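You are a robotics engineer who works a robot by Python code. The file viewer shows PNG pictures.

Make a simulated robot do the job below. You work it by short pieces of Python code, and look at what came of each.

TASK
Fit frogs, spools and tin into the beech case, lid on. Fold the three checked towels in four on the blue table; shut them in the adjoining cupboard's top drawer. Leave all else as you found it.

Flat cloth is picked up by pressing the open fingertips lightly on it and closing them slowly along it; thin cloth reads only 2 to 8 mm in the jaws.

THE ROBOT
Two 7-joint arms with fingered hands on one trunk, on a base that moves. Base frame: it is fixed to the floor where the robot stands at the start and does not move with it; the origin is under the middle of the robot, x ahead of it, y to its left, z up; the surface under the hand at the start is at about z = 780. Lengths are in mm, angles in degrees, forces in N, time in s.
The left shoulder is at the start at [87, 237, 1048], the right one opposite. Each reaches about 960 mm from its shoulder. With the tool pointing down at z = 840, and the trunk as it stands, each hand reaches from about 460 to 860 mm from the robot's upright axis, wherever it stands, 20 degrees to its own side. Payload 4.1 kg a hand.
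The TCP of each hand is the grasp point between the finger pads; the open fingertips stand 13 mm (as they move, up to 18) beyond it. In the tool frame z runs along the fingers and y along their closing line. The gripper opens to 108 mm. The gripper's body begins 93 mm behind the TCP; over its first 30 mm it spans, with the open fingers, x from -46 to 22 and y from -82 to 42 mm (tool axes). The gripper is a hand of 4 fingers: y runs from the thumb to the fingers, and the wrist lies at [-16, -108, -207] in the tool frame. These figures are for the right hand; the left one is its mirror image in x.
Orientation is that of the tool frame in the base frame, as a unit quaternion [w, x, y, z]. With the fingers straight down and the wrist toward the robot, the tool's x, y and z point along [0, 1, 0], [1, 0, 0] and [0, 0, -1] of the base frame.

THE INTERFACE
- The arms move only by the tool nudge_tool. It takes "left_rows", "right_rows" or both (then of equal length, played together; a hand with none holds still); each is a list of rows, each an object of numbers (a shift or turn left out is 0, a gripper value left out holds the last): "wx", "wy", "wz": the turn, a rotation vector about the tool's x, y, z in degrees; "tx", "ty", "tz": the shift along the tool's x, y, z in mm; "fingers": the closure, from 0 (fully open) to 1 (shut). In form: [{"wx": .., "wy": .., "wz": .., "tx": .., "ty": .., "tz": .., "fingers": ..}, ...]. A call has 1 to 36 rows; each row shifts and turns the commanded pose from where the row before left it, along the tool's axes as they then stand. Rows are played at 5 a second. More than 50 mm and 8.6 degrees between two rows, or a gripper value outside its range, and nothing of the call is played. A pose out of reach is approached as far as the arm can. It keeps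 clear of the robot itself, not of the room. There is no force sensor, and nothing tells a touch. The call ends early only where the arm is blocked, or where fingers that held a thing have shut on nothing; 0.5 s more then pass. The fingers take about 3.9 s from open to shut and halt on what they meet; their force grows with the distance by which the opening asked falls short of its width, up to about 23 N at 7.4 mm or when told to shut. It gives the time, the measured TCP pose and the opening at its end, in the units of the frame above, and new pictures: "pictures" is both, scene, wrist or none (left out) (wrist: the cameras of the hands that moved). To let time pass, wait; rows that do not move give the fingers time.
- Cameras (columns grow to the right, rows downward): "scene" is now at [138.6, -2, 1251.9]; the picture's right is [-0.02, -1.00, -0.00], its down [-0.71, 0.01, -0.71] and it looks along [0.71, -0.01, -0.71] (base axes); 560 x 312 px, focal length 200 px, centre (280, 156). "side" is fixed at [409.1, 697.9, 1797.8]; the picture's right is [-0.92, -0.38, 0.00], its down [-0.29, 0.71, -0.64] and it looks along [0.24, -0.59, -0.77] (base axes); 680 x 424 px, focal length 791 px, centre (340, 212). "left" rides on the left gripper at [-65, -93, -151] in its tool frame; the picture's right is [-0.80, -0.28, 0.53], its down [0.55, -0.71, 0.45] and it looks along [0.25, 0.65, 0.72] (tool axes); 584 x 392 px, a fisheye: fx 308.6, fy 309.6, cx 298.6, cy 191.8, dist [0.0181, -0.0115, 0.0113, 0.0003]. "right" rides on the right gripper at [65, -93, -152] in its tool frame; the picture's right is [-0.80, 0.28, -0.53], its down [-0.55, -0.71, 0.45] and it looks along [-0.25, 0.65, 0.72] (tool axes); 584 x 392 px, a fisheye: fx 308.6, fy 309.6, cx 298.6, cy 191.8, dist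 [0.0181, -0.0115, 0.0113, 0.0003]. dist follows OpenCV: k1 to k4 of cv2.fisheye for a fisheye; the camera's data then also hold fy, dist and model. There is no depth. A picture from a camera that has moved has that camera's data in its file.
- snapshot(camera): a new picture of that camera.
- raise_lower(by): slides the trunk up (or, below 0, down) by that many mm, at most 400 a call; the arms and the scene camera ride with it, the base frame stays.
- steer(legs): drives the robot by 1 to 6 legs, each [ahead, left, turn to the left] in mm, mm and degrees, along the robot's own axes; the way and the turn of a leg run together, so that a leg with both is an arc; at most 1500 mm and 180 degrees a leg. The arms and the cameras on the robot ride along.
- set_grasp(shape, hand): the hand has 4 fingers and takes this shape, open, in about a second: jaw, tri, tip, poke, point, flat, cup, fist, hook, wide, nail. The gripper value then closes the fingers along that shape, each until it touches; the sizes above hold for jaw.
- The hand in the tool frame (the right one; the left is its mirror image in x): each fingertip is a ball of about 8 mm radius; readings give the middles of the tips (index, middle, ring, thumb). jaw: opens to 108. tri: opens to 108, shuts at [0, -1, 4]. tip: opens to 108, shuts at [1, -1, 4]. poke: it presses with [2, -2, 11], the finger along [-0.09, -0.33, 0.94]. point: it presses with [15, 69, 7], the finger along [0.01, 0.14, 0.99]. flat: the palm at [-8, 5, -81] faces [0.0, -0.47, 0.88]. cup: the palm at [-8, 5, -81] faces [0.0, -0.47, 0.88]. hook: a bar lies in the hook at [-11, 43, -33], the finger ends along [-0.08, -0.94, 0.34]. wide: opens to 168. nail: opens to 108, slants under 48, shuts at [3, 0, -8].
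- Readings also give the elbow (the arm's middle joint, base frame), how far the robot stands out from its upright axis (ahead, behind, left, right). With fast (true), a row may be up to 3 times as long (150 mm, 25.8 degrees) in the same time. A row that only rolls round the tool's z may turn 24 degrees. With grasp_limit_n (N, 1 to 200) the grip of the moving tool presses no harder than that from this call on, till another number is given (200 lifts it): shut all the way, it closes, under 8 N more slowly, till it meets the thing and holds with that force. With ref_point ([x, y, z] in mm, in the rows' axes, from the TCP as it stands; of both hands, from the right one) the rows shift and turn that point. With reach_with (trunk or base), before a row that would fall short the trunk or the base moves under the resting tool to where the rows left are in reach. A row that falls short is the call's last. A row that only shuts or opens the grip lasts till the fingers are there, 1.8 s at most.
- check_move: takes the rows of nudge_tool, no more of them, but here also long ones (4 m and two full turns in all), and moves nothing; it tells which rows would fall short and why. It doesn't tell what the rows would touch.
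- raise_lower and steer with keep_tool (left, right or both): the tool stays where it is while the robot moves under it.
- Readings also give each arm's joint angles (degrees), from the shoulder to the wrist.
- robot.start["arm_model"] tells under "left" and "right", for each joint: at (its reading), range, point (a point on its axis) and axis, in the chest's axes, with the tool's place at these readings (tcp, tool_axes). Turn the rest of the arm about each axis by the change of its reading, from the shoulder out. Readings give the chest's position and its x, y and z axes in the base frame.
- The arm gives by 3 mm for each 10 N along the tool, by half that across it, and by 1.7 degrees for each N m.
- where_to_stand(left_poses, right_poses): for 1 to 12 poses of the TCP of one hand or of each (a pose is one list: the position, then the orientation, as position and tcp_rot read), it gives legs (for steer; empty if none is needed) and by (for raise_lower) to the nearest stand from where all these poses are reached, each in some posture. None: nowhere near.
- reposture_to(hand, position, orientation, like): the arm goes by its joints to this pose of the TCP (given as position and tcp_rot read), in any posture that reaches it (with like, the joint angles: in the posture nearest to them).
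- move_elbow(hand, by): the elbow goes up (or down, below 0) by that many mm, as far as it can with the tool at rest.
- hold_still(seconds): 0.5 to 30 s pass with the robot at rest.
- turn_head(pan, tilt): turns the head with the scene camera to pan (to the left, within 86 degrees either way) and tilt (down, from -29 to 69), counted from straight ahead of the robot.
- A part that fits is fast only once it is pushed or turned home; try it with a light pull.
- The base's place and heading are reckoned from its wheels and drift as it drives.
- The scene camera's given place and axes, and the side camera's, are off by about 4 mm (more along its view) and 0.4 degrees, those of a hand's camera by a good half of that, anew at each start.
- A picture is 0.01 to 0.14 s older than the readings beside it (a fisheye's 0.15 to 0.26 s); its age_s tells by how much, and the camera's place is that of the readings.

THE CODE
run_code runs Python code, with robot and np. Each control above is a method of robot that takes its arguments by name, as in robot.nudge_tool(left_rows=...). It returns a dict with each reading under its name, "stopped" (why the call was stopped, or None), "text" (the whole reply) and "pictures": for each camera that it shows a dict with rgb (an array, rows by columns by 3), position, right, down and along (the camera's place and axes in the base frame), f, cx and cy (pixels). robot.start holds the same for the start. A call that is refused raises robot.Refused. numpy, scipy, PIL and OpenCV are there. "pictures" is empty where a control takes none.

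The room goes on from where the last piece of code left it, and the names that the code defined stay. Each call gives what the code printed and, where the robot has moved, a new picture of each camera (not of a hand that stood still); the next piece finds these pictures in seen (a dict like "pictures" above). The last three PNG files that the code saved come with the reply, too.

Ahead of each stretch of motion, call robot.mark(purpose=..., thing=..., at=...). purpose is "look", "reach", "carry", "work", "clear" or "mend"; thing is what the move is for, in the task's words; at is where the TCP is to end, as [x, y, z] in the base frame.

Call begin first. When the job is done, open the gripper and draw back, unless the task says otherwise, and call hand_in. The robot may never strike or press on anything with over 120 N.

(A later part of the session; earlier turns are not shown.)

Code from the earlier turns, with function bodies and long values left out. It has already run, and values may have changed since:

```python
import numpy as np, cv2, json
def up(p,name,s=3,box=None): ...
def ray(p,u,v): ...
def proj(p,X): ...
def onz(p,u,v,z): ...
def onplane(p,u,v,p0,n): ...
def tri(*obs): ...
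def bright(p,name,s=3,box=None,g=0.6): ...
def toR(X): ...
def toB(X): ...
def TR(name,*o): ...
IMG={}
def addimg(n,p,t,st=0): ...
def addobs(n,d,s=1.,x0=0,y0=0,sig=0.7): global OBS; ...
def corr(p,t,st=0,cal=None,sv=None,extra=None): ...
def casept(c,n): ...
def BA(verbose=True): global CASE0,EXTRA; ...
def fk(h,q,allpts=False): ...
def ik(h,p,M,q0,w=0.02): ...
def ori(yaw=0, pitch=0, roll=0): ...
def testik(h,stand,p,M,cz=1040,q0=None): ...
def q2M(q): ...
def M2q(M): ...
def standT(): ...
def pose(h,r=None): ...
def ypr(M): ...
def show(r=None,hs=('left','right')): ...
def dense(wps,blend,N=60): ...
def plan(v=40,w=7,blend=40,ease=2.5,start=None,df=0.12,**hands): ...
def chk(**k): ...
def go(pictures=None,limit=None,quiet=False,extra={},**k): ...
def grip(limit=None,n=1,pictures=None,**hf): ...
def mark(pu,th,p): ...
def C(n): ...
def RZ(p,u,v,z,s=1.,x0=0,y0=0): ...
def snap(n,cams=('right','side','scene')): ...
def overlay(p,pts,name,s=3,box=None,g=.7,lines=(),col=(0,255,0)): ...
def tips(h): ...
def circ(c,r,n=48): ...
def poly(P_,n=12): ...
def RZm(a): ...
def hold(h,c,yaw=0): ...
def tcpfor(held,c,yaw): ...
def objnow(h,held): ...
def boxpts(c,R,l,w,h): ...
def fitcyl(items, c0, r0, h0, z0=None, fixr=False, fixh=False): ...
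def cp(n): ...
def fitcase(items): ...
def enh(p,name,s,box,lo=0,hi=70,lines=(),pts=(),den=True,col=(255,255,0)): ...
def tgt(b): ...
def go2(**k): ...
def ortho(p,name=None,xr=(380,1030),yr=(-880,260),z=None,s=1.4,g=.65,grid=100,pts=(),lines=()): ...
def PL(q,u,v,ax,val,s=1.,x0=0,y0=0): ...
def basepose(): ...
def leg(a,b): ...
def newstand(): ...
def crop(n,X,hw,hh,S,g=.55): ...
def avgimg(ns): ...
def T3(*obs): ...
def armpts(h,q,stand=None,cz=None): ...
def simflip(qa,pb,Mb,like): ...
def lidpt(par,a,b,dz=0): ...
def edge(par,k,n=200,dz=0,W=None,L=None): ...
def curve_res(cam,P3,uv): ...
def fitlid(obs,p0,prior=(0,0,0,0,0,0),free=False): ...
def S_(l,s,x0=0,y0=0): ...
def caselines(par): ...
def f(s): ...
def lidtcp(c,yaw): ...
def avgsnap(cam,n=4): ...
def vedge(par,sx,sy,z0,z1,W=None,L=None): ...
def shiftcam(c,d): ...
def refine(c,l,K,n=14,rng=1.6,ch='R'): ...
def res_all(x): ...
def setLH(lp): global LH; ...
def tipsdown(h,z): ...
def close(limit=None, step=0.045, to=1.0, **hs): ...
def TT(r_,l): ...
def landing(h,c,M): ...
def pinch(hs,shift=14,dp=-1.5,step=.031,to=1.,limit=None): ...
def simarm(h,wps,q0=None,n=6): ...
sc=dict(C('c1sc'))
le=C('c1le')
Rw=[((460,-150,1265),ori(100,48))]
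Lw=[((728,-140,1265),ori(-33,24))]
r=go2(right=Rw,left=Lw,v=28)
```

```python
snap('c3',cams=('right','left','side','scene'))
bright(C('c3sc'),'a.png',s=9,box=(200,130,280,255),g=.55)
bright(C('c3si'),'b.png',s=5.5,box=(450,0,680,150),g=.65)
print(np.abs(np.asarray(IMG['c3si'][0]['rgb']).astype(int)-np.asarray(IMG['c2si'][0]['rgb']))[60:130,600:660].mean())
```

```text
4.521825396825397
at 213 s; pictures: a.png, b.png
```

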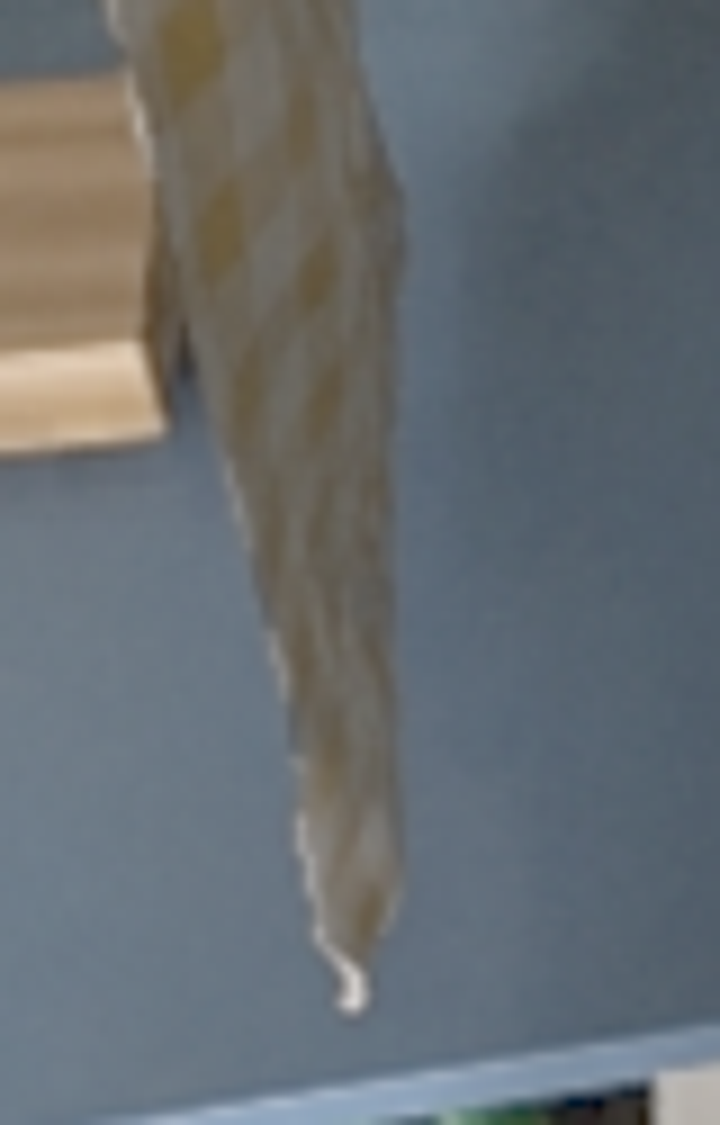

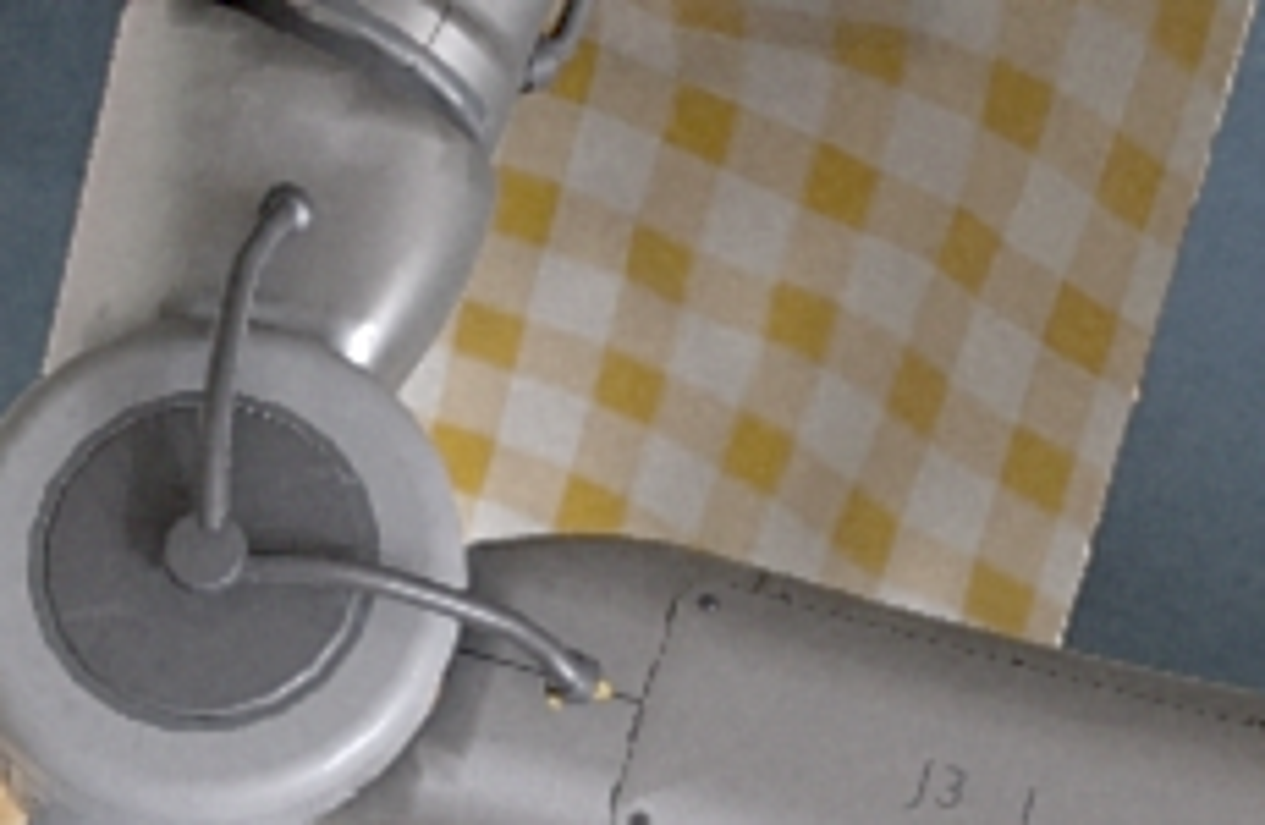

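```python
sc=C('c3sc'); si=C('c3si')
for X in (425,435,445): print(PL(sc,352,1010,0,X,9,200,130).round())
for X in (745,760): print(PL(sc,403,200,0,X,9,200,130).round())
for uv in ((1255,5),(1140,390),(1062,640),(1185,20),(1130,180),(1082,328),(1040,470),(1000,600),(460,458),(490,332),(525,205)): print(uv,PL(si,*uv,1,-148,5.5,450,0).round())
```

```text
[ 425. -133.  787.]
[ 435. -130.  764.]
[ 445. -127.  741.]
[ 745. -168.  835.]
[ 760. -167.  821.]
(1255, 5) [ 423. -148. 1174.]
(1140, 390) [ 416. -148. 1060.]
(1062, 640) [ 411. -148.  975.]
(1185, 20) [ 438. -148. 1163.]
(1130, 180) [ 437. -148. 1116.]
(1082, 328) [ 436. -148. 1069.]
(1040, 470) [ 433. -148. 1023.]
(1000, 600) [ 431. -148.  977.]
(460, 458) [ 598. -148.  930.]
(490, 332) [ 598. -148.  978.]
(525, 205) [ 596. -148. 1025.]
at 213 s; pictures: none, as the robot has not moved
```

```python
Rw=[((548,-135,1250),ori(100,45)),((549,-165,1215),ori(100,42)),((550,-420,985),ori(98,18))]
Lw=[((815,-130,1245),ori(-30,36)),((816,-160,1205),ori(-30,35)),((818,-420,975),ori(-25,28))]
simarm('right',Rw);simarm('left',Lw)
mark('work','yellow towel',Rw[-1][0])
r=go2(right=Rw,left=Lw,v=[18,18,26],blend=[25,20])
print(r['left_fingertips'],r['right_fingertips'])
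snap('c4',cams=('right','left','side','scene'))
ortho(C('c4sc'),'a.png',xr=(440,900),yr=(-520,-40),s=2.3,grid=50,g=.55)
ortho(C('c4si'),'b.png',xr=(440,900),yr=(-520,-40),s=2.3,grid=50,g=.65)
```

```text
right [ 548 -135 1250] q [103.  62. -93. 107.  22.  38.  81.] e 0.0 el [ 415. -635. 1314.] wr [ 602. -352. 1320.]
right [ 549 -165 1215] q [102.  65. -97. 108.  18.  40.  80.] e 0.0 el [ 404. -653. 1308.] wr [ 603. -378. 1296.]
right [ 550 -420  985] q [  94.   82. -117.  103.  -10.   54.   72.] e 0.0 el [ 318. -741. 1272.] wr [ 589. -583. 1148.]
left [ 815 -130 1245] q [ 74.  40. -36.  98.  45. -62.  36.] e 0.0 el [ 473.  194. 1134.] wr [ 642.  -11. 1349.]
left [ 816 -160 1205] q [ 72.  36. -38.  98.  40. -61.  38.] e 0.0 el [ 477.  177. 1111.] wr [ 645.  -42. 1312.]
left [ 818 -420  975] q [ 70.   0. -56.  64.   9. -53.  57.] e 0.0 el [ 465.  -51. 1026.] wr [ 650. -324. 1107.]
right [ 551.5 -420.2  986.8] ypr [98.4 17.8 -0.4] w 2.6 q [  96.1   82.8 -118.5  104.3   -9.7   53.7   71.7] elb [ 316.8 -740.  1276. ]
left [ 819.4 -422.6  976.6] ypr [-24.6  28.5  -0.2] w 5.4 q [ 70.6   0.9 -56.3  65.8   8.4 -54.4  58.6] elb [ 466.4  -46.3 1026. ]
t 218.9 stopped None chest [  38.  -194.  1149.2]
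[[-7.3, 13.8, 5.5], [9.8, 11.7, 3.4], [27.8, 5.8, 0.3], [-1.8, -2.5, -0.2]] [[9.3, 9.7, 4.6], [-10.9, 8.1, 3.6], [-27.3, -5.5, -70.6], [0.9, -7.0, 2.6]]
at 219 s; pictures: scene, right, left, side, a.png, b.png
```

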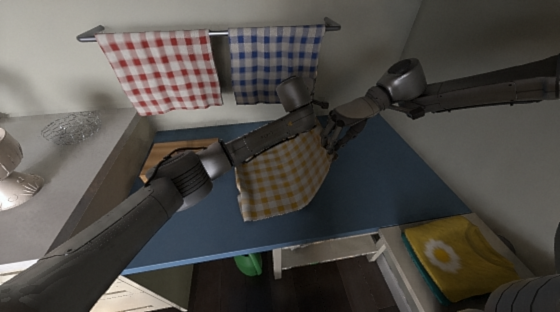

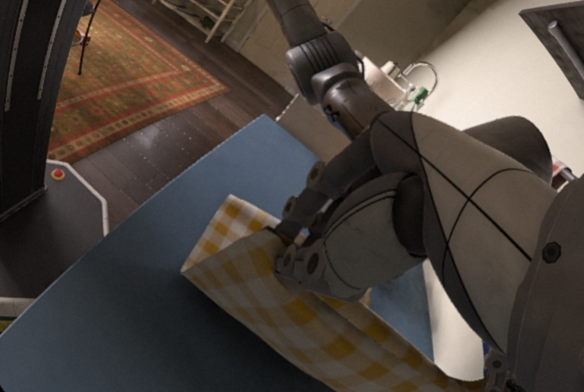

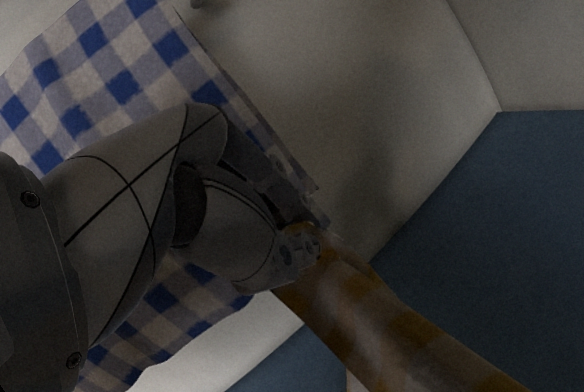

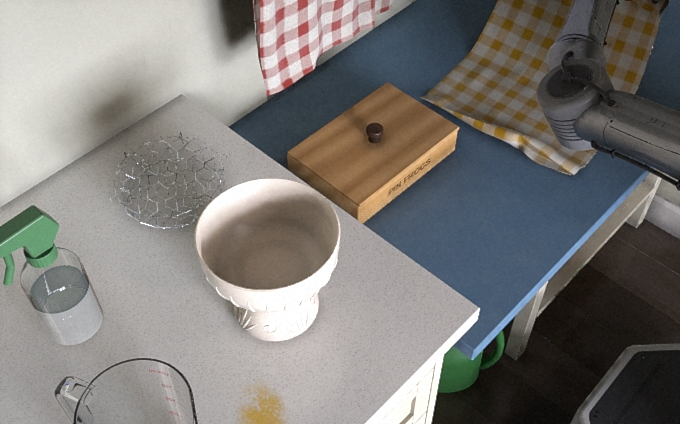

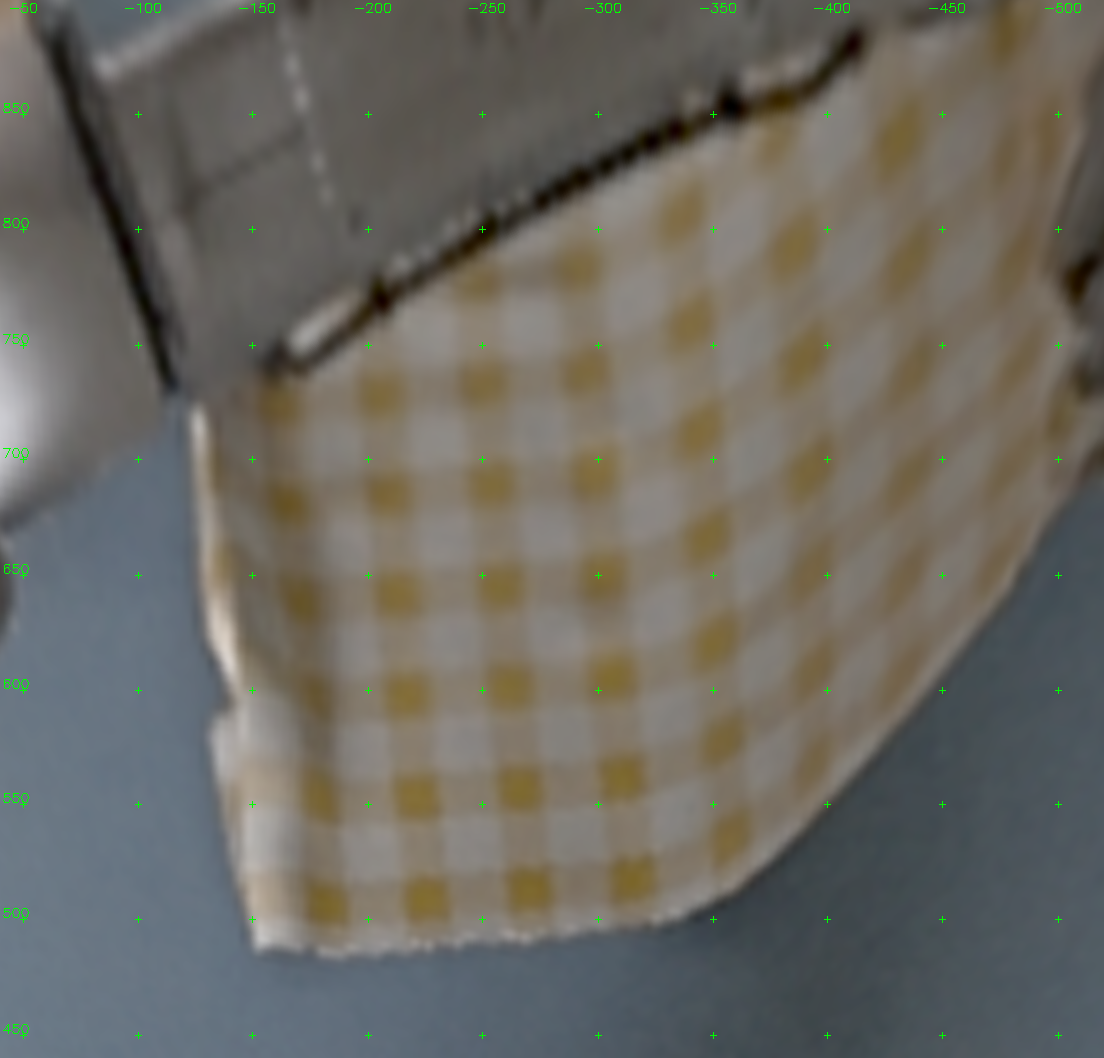

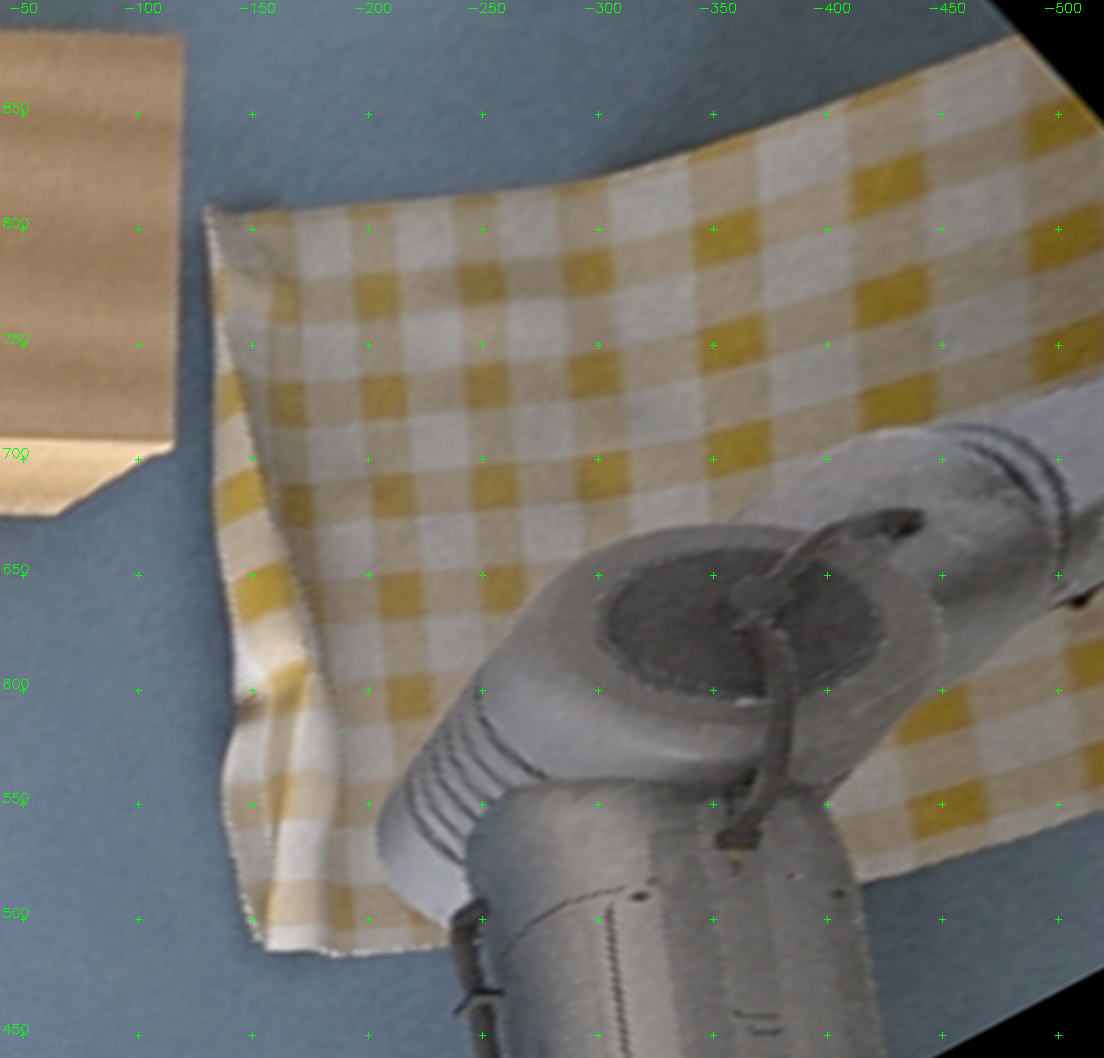

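```python
si=dict(C('c4si')); si['rgb']=avgsnap('side'); sc=dict(C('c4sc')); sc['rgb']=avgsnap('scene')
bright(si,'a.png',s=7,box=(410,60,610,190),g=.65)
bright(sc,'b.png',s=14,box=(225,160,295,230),g=.55)
bright(C('c4ri'),'c.png',s=8,box=(170,180,300,300),g=.5)
```

```text
at 219 s; pictures: a.png, b.png, c.png
```

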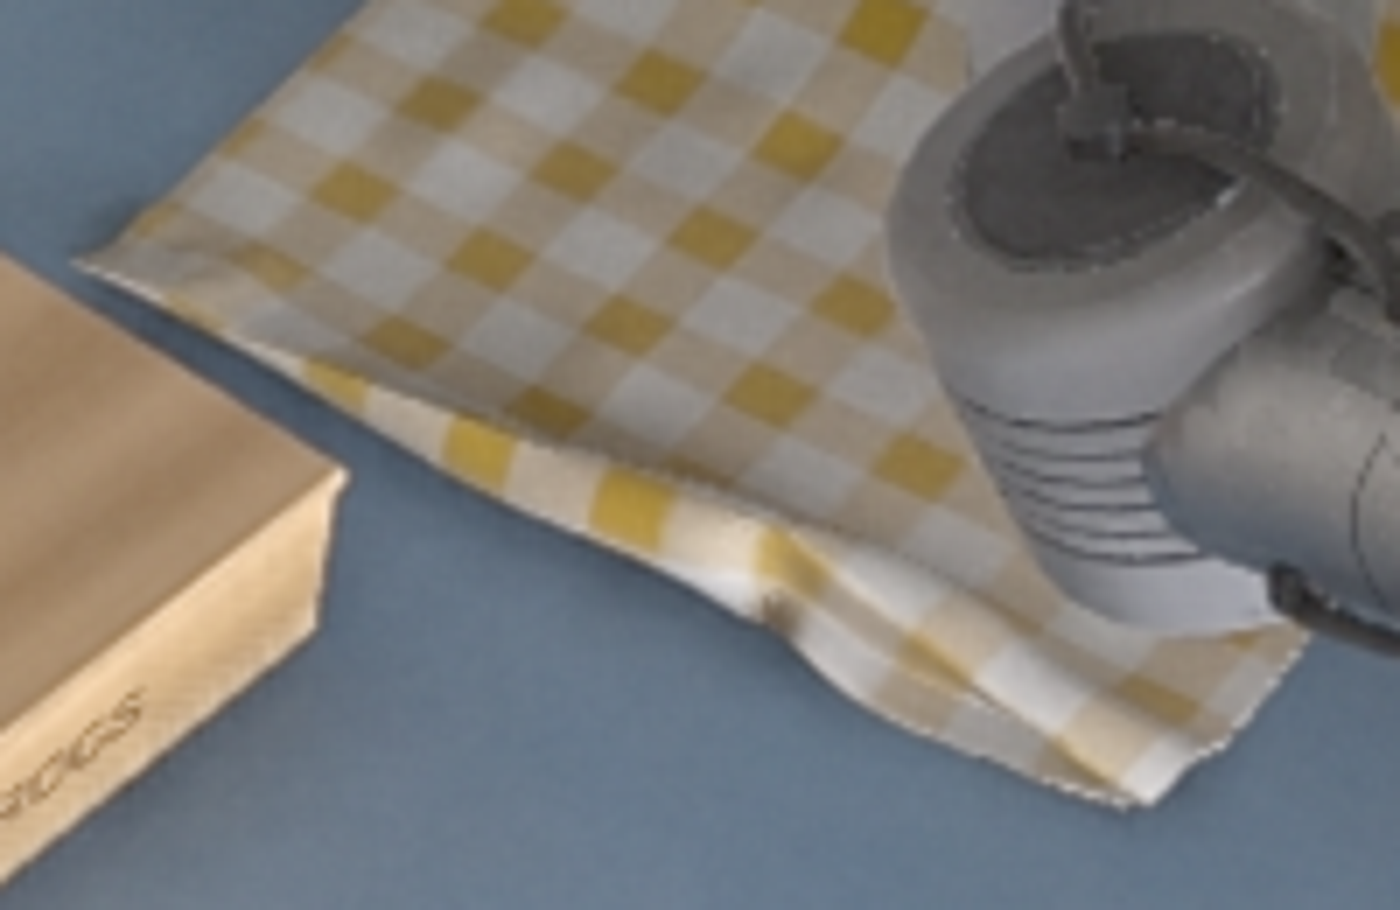

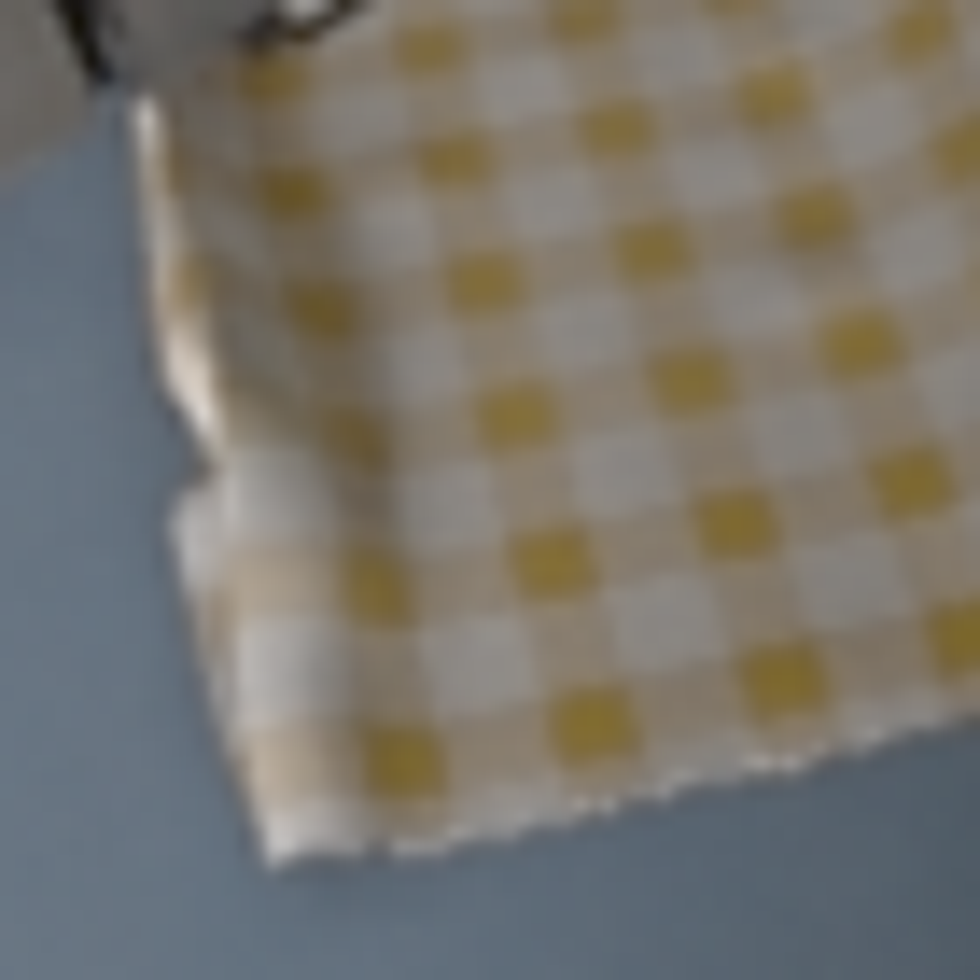

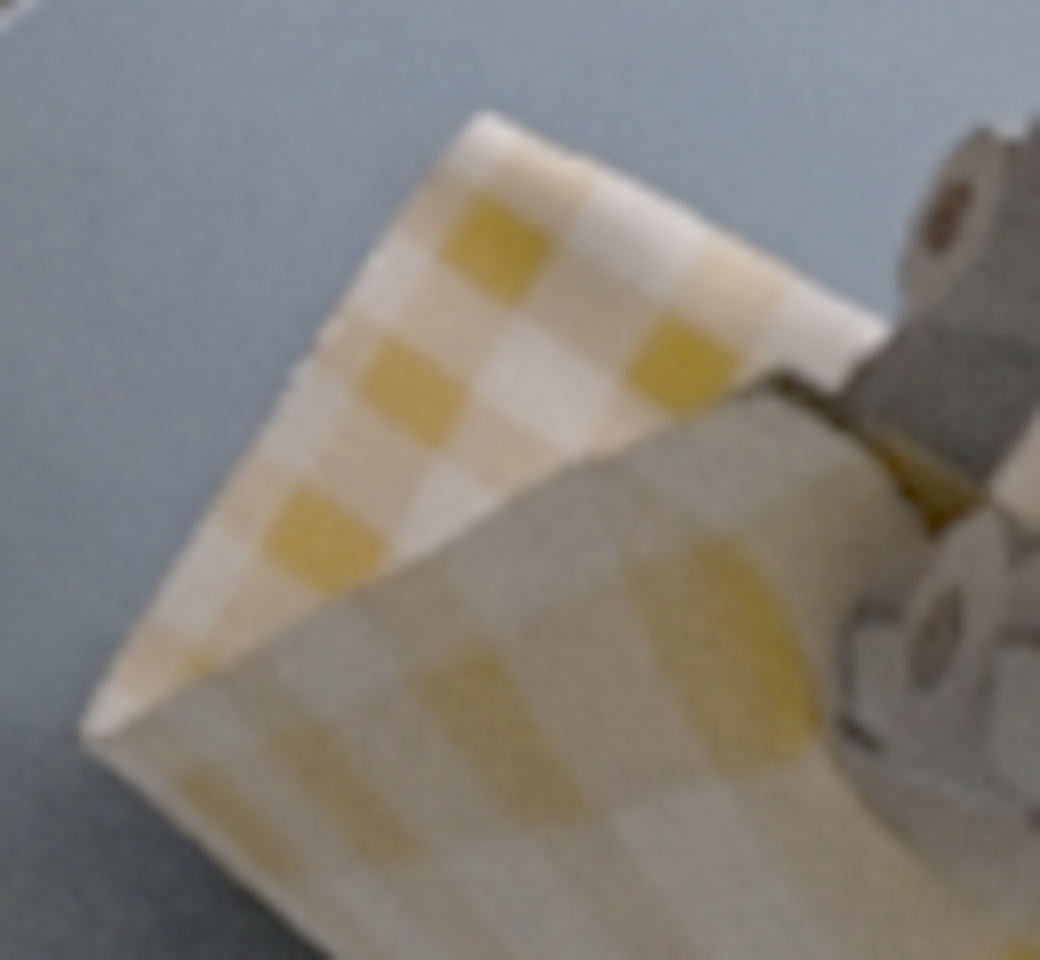

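```python
Rw=[((552,-515,972),ori(98,15))]; Lw=[((816,-515,965),ori(-32,30))]
simarm('right',Rw);simarm('left',Lw)
mark('work','yellow towel',Rw[-1][0])
r=go2(right=Rw,left=Lw,v=16)
snap('c5',cams=('right','left','side','scene'))
ortho(C('c5sc'),'a.png',xr=(440,900),yr=(-560,-80),s=2.3,grid=50,g=.55)
ortho(C('c5si'),'b.png',xr=(440,900),yr=(-560,-80),s=2.3,grid=50,g=.65)
```

```text
right [ 552 -515  972] q [  94.   87. -121.   95.  -12.   64.   66.] e 0.0 el [ 291. -758. 1271.] wr [ 590. -669. 1144.]
left [ 816 -515  965] q [ 78. -11. -59.  42.  12. -37.  57.] e 0.0 el [ 444. -135. 1057.] wr [ 657. -397. 1090.]
right [ 551.9 -515.8  971.6] ypr [98.  15.   0.3] w 2.2 q [  94.3   87.7 -120.9   95.8  -13.1   64.3   67.2] elb [ 288.  -757.1 1272. ]
left [ 816.1 -514.5  964.5] ypr [-31.9  29.9   0.1] w 5.4 q [ 84.9  -4.4 -79.2  47.7  19.7 -36.2  74.9] elb [ 467.2 -105.8 1095. ]
t 222.0 stopped None chest [  38.  -194.8 1149.8]
at 222 s; pictures: scene, right, left, side, a.png, b.png
```

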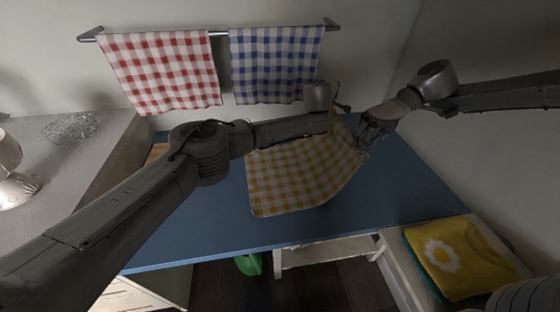

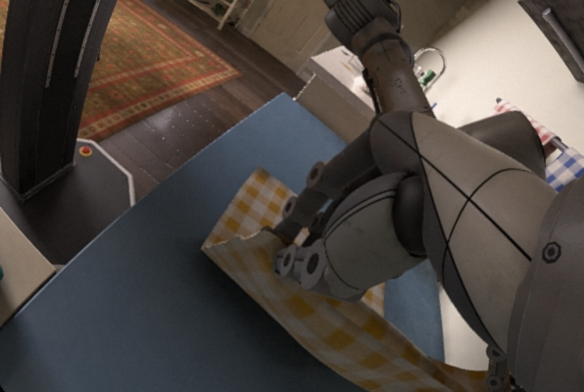

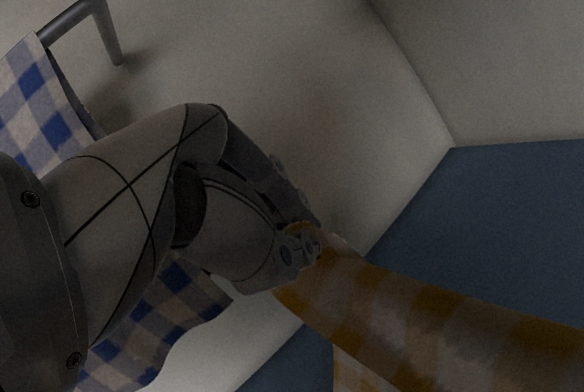

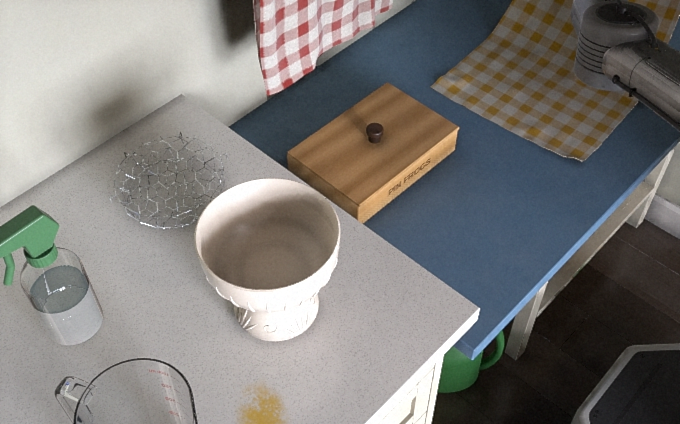

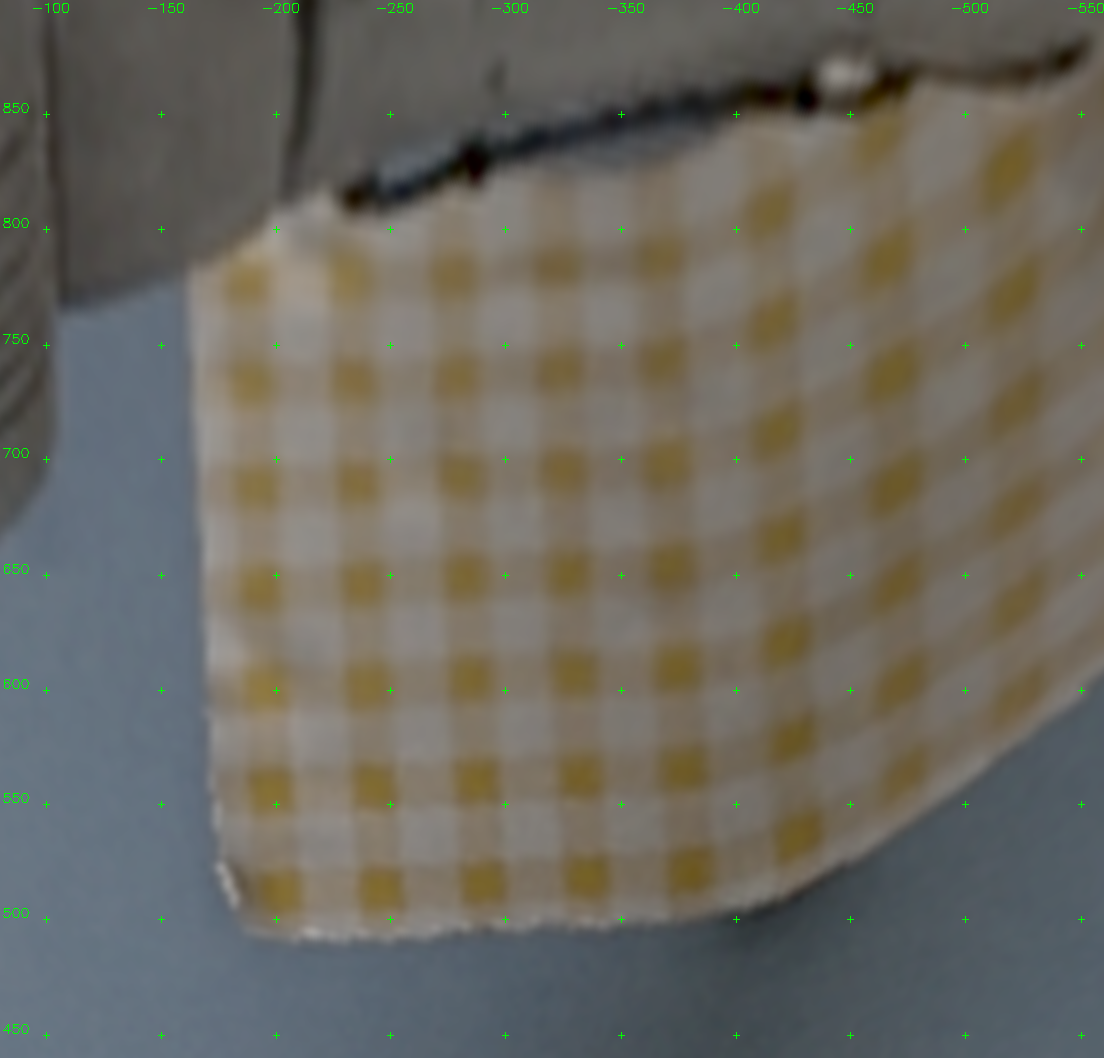

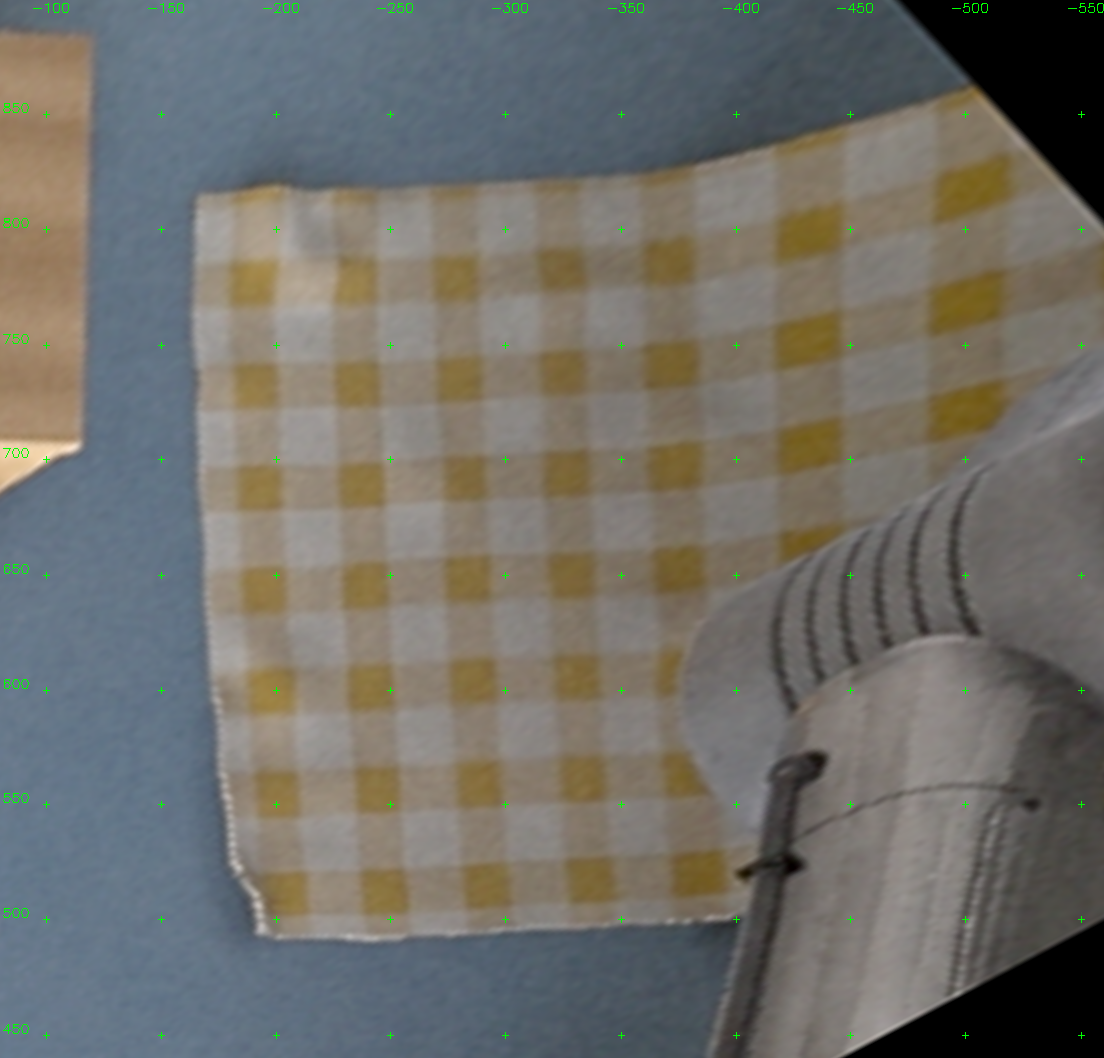

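```python
Rw=[((541,-360,955),ori(96,10)),((530,-245,880),ori(93,4)),((527,-203,815),ori(92,0))]
Lw=[((809,-355,945),ori(-18,22)),((803,-243,872),ori(-5,12)),((801,-203,812),ori(3,6))]
simarm('right',Rw);simarm('left',Lw)
mark('work','yellow towel',Rw[-1][0])
r=go2(right=Rw,left=Lw,v=[28,24,16],blend=[60,45])
snap('c6',cams=('right','left','side','scene'))
ortho(C('c6sc'),'a.png',xr=(440,900),yr=(-560,-80),s=2.3,grid=50,g=.55)
ortho(C('c6si'),'b.png',xr=(440,900),yr=(-560,-80),s=2.3,grid=50,g=.65)
```

```text
right [ 541 -360  955] q [  99.   75. -121.  110.  -16.   39.   82.] e 0.0 el [ 356. -714. 1284.] wr [ 572. -500. 1140.]
right [ 530 -245  880] q [  99.   56. -125.  112.  -18.   17.   93.] e 0.0 el [ 444. -620. 1271.] wr [ 552. -366. 1079.]
right [ 527 -203  815] q [  97.   44. -127.  108.  -17.    9.   96.] e 0.0 el [ 482. -557. 1241.] wr [ 547. -311. 1022.]
left [ 809 -355  945] q [ 78.  15. -77.  76.  22. -58.  78.] e 0.0 el [ 496.   21. 1087.] wr [ 645. -285. 1096.]
left [ 803 -243  872] q [ 72.  22. -77.  82.  26. -68.  82.] e 0.0 el [ 487.   82. 1059.] wr [ 656. -214. 1052.]
left [ 801 -203  812] q [ 68.  22. -78.  78.  29. -70.  84.] e 0.0 el [ 479.   87. 1034.] wr [ 671. -194. 1006.]
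right [ 528.5 -202.5  814.7] ypr [92.  -0.1 -0.1] w 2.6 q [  97.6   44.3 -127.9  109.   -17.4    7.8   96. ] elb [ 482.2 -553.6 1245. ]
left [ 801.4 -202.4  812.6] ypr [ 2.7  5.8 -0.2] w 5.4 q [ 69.6  22.9 -79.3  79.8  29.9 -69.6  86. ] elb [ 480.8   95.6 1043. ]
t 227.0 stopped None chest [  38.5 -192.  1150. ]
at 227 s; pictures: scene, right, left, side, a.png, b.png
```

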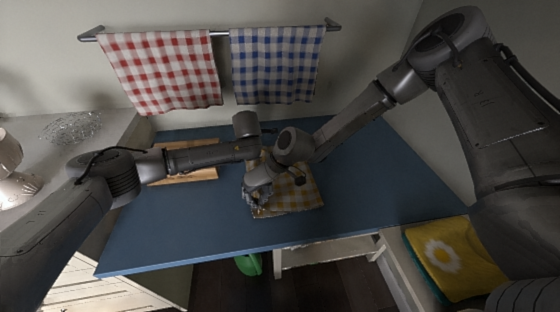

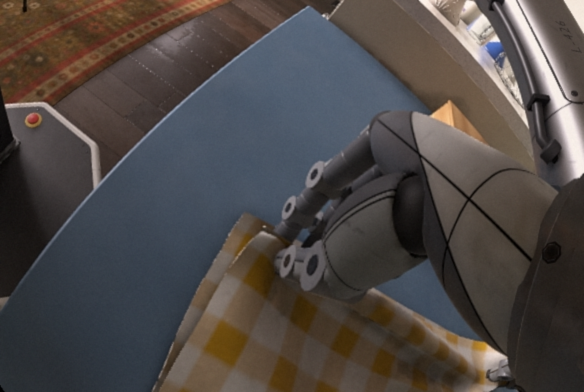

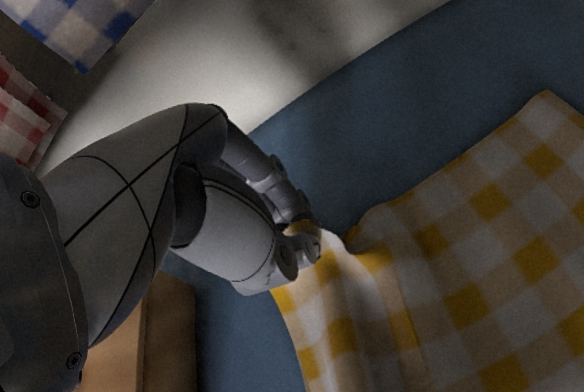

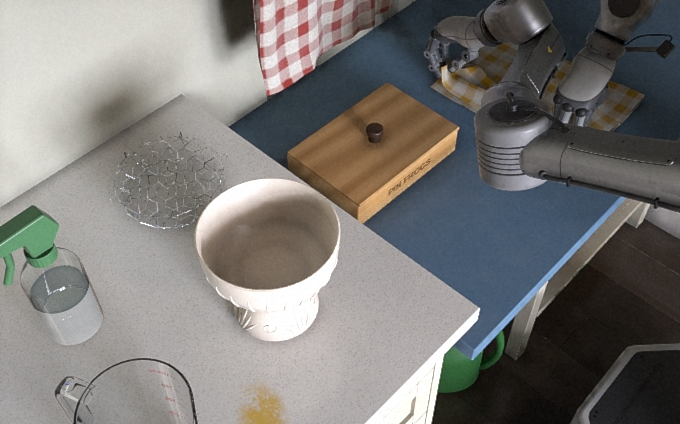

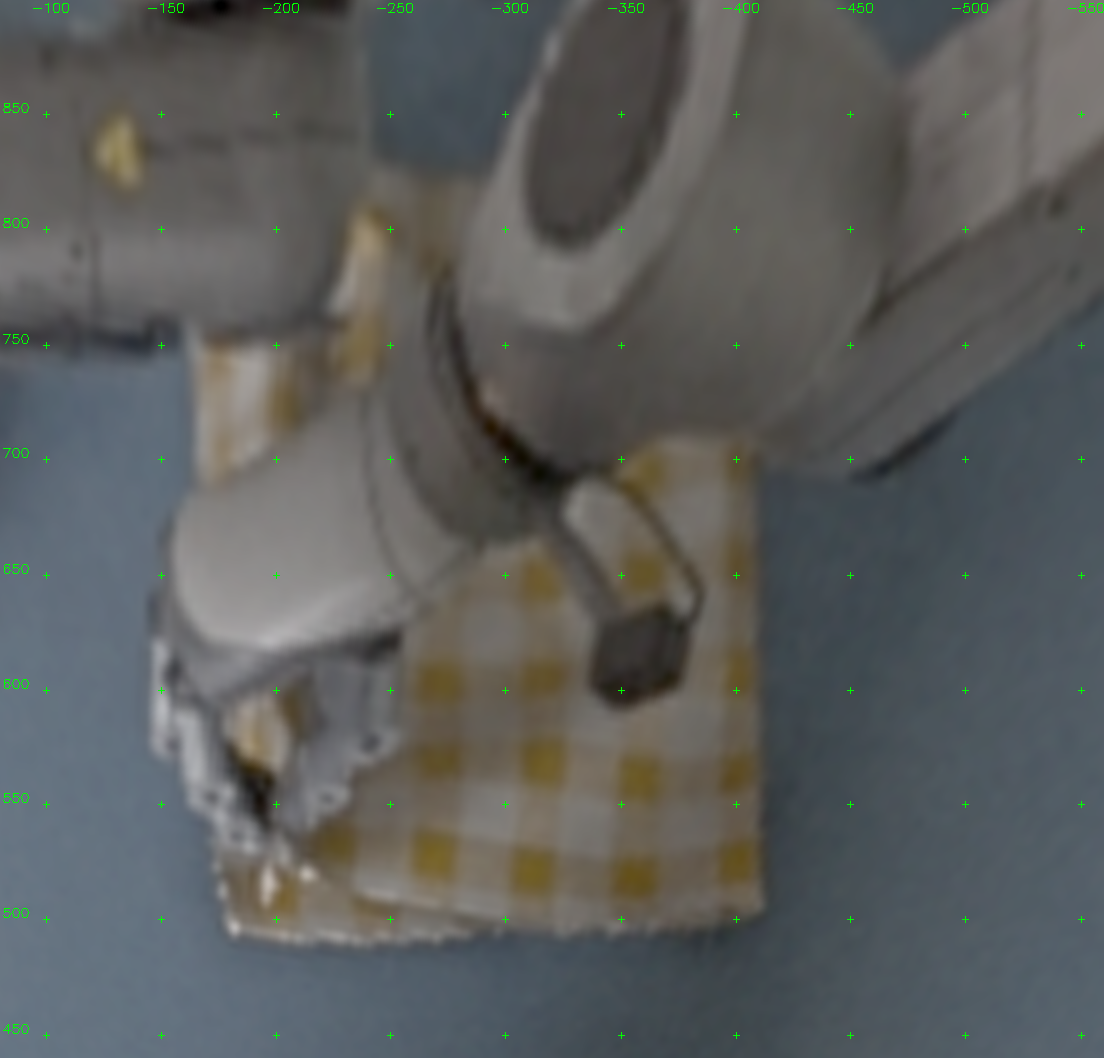

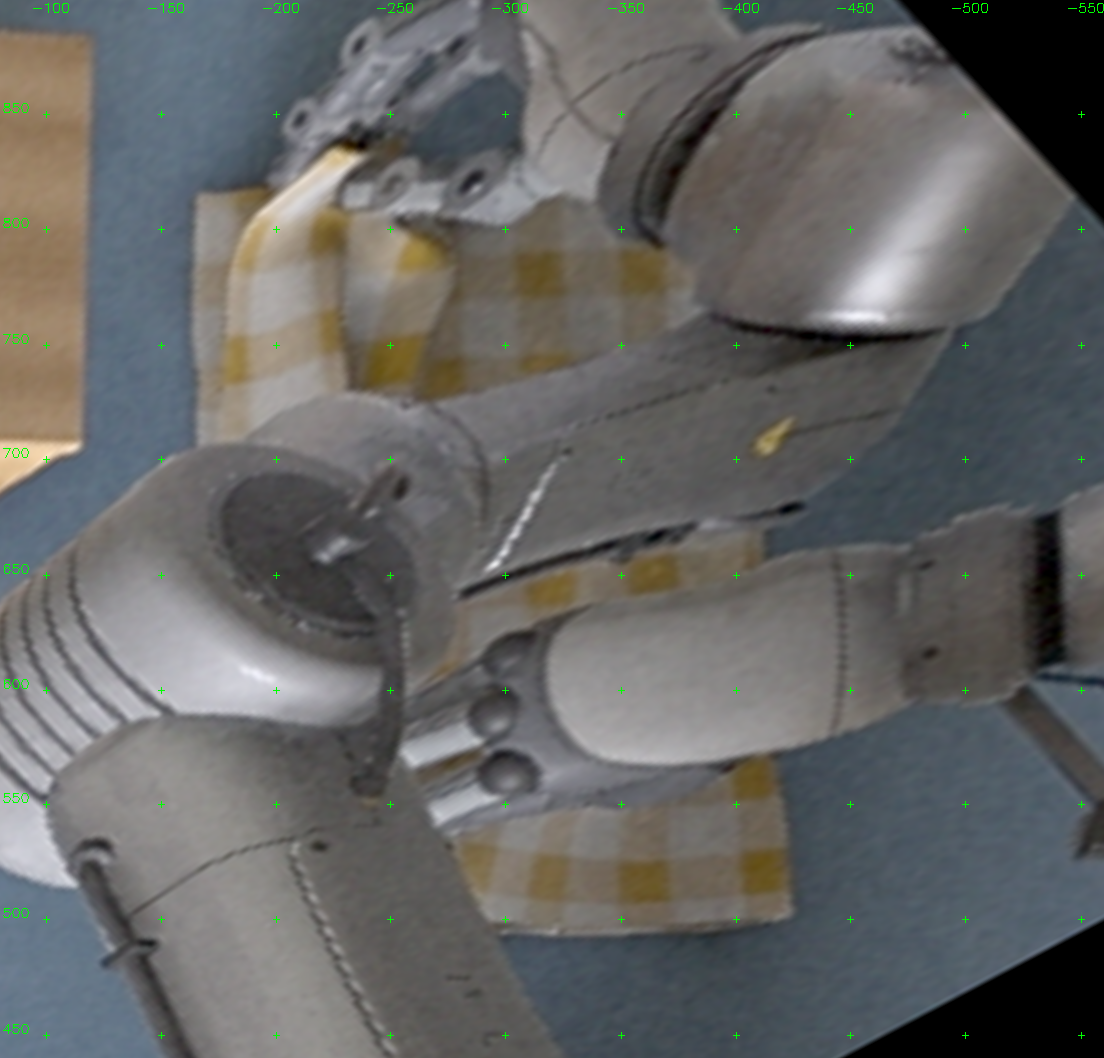

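```python
mark('work','yellow towel',(521,-191,803))
r=go2(right=[((521,-191,803),ori(90,0))],left=[((792,-190,803),ori(4,2))],v=8,w=3)
mark('clear','yellow towel',(525,-191,850))
r=go2(right=[((521,-191,805),None,.75),((523,-193,850),ori(86,0),.6)],left=[((792,-190,805),None,.75),((790,-190,850),ori(3,0),.6)],v=[5,18],df=.06,blend=0.5,ease=1)
print(r['left_fingertips'],r['right_fingertips'])
snap('c7',cams=('right','left','side','scene'))
ortho(C('c7ri'),'a.png',xr=(440,900),yr=(-560,-80),s=2.3,grid=50,g=.55)
ortho(C('c7si'),'b.png',xr=(440,900),yr=(-560,-80),s=2.3,grid=50,g=.65)
bright(C('c7le'),'c.png',s=3.3,box=(200,60,584,392),g=.55)
```

```text
right [ 520.5 -191.2  803. ] ypr [90.1 -0.   0.1] w 2.6 q [  96.8   42.4 -128.2  109.8  -16.8    4.    97.3] elb [ 486.9 -543.3 1237. ]
left [ 791.7 -189.8  802.8] ypr [3.7 1.9 0.3] w 5.4 q [ 69.1  23.7 -78.5  80.5  33.7 -71.1  84.4] elb [ 479.3  102.5 1042. ]
t 228.7 stopped None chest [  38.5 -191.9 1150. ]
right [ 523.2 -192.9  850.2] ypr [85.8  0.1 -0.1] w 40.3 q [ 103.6   45.  -130.   114.5  -14.2    2.3  101.4] elb [ 474.8 -547.9 1282. ]
left [ 790.5 -190.4  850.3] ypr [ 3.3  0.  -0.2] w 40.0 q [ 72.9  25.9 -76.3  83.7  40.  -74.2  82.3] elb [ 486.7  108.5 1073. ]
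t 231.8 stopped None chest [  38.5 -191.9 1150.3]
[[-9.2, 28.5, 3.9], [10.4, 28.8, 4.6], [27.9, 30.5, -0.1], [1.6, -29.4, 2.8]] [[8.6, 29.2, 4.2], [-9.4, 28.7, 3.8], [-26.8, -7.0, -59.6], [-1.6, -28.8, 2.2]]
at 232 s; pictures: scene, right, left, side, a.png, b.png, c.png
```

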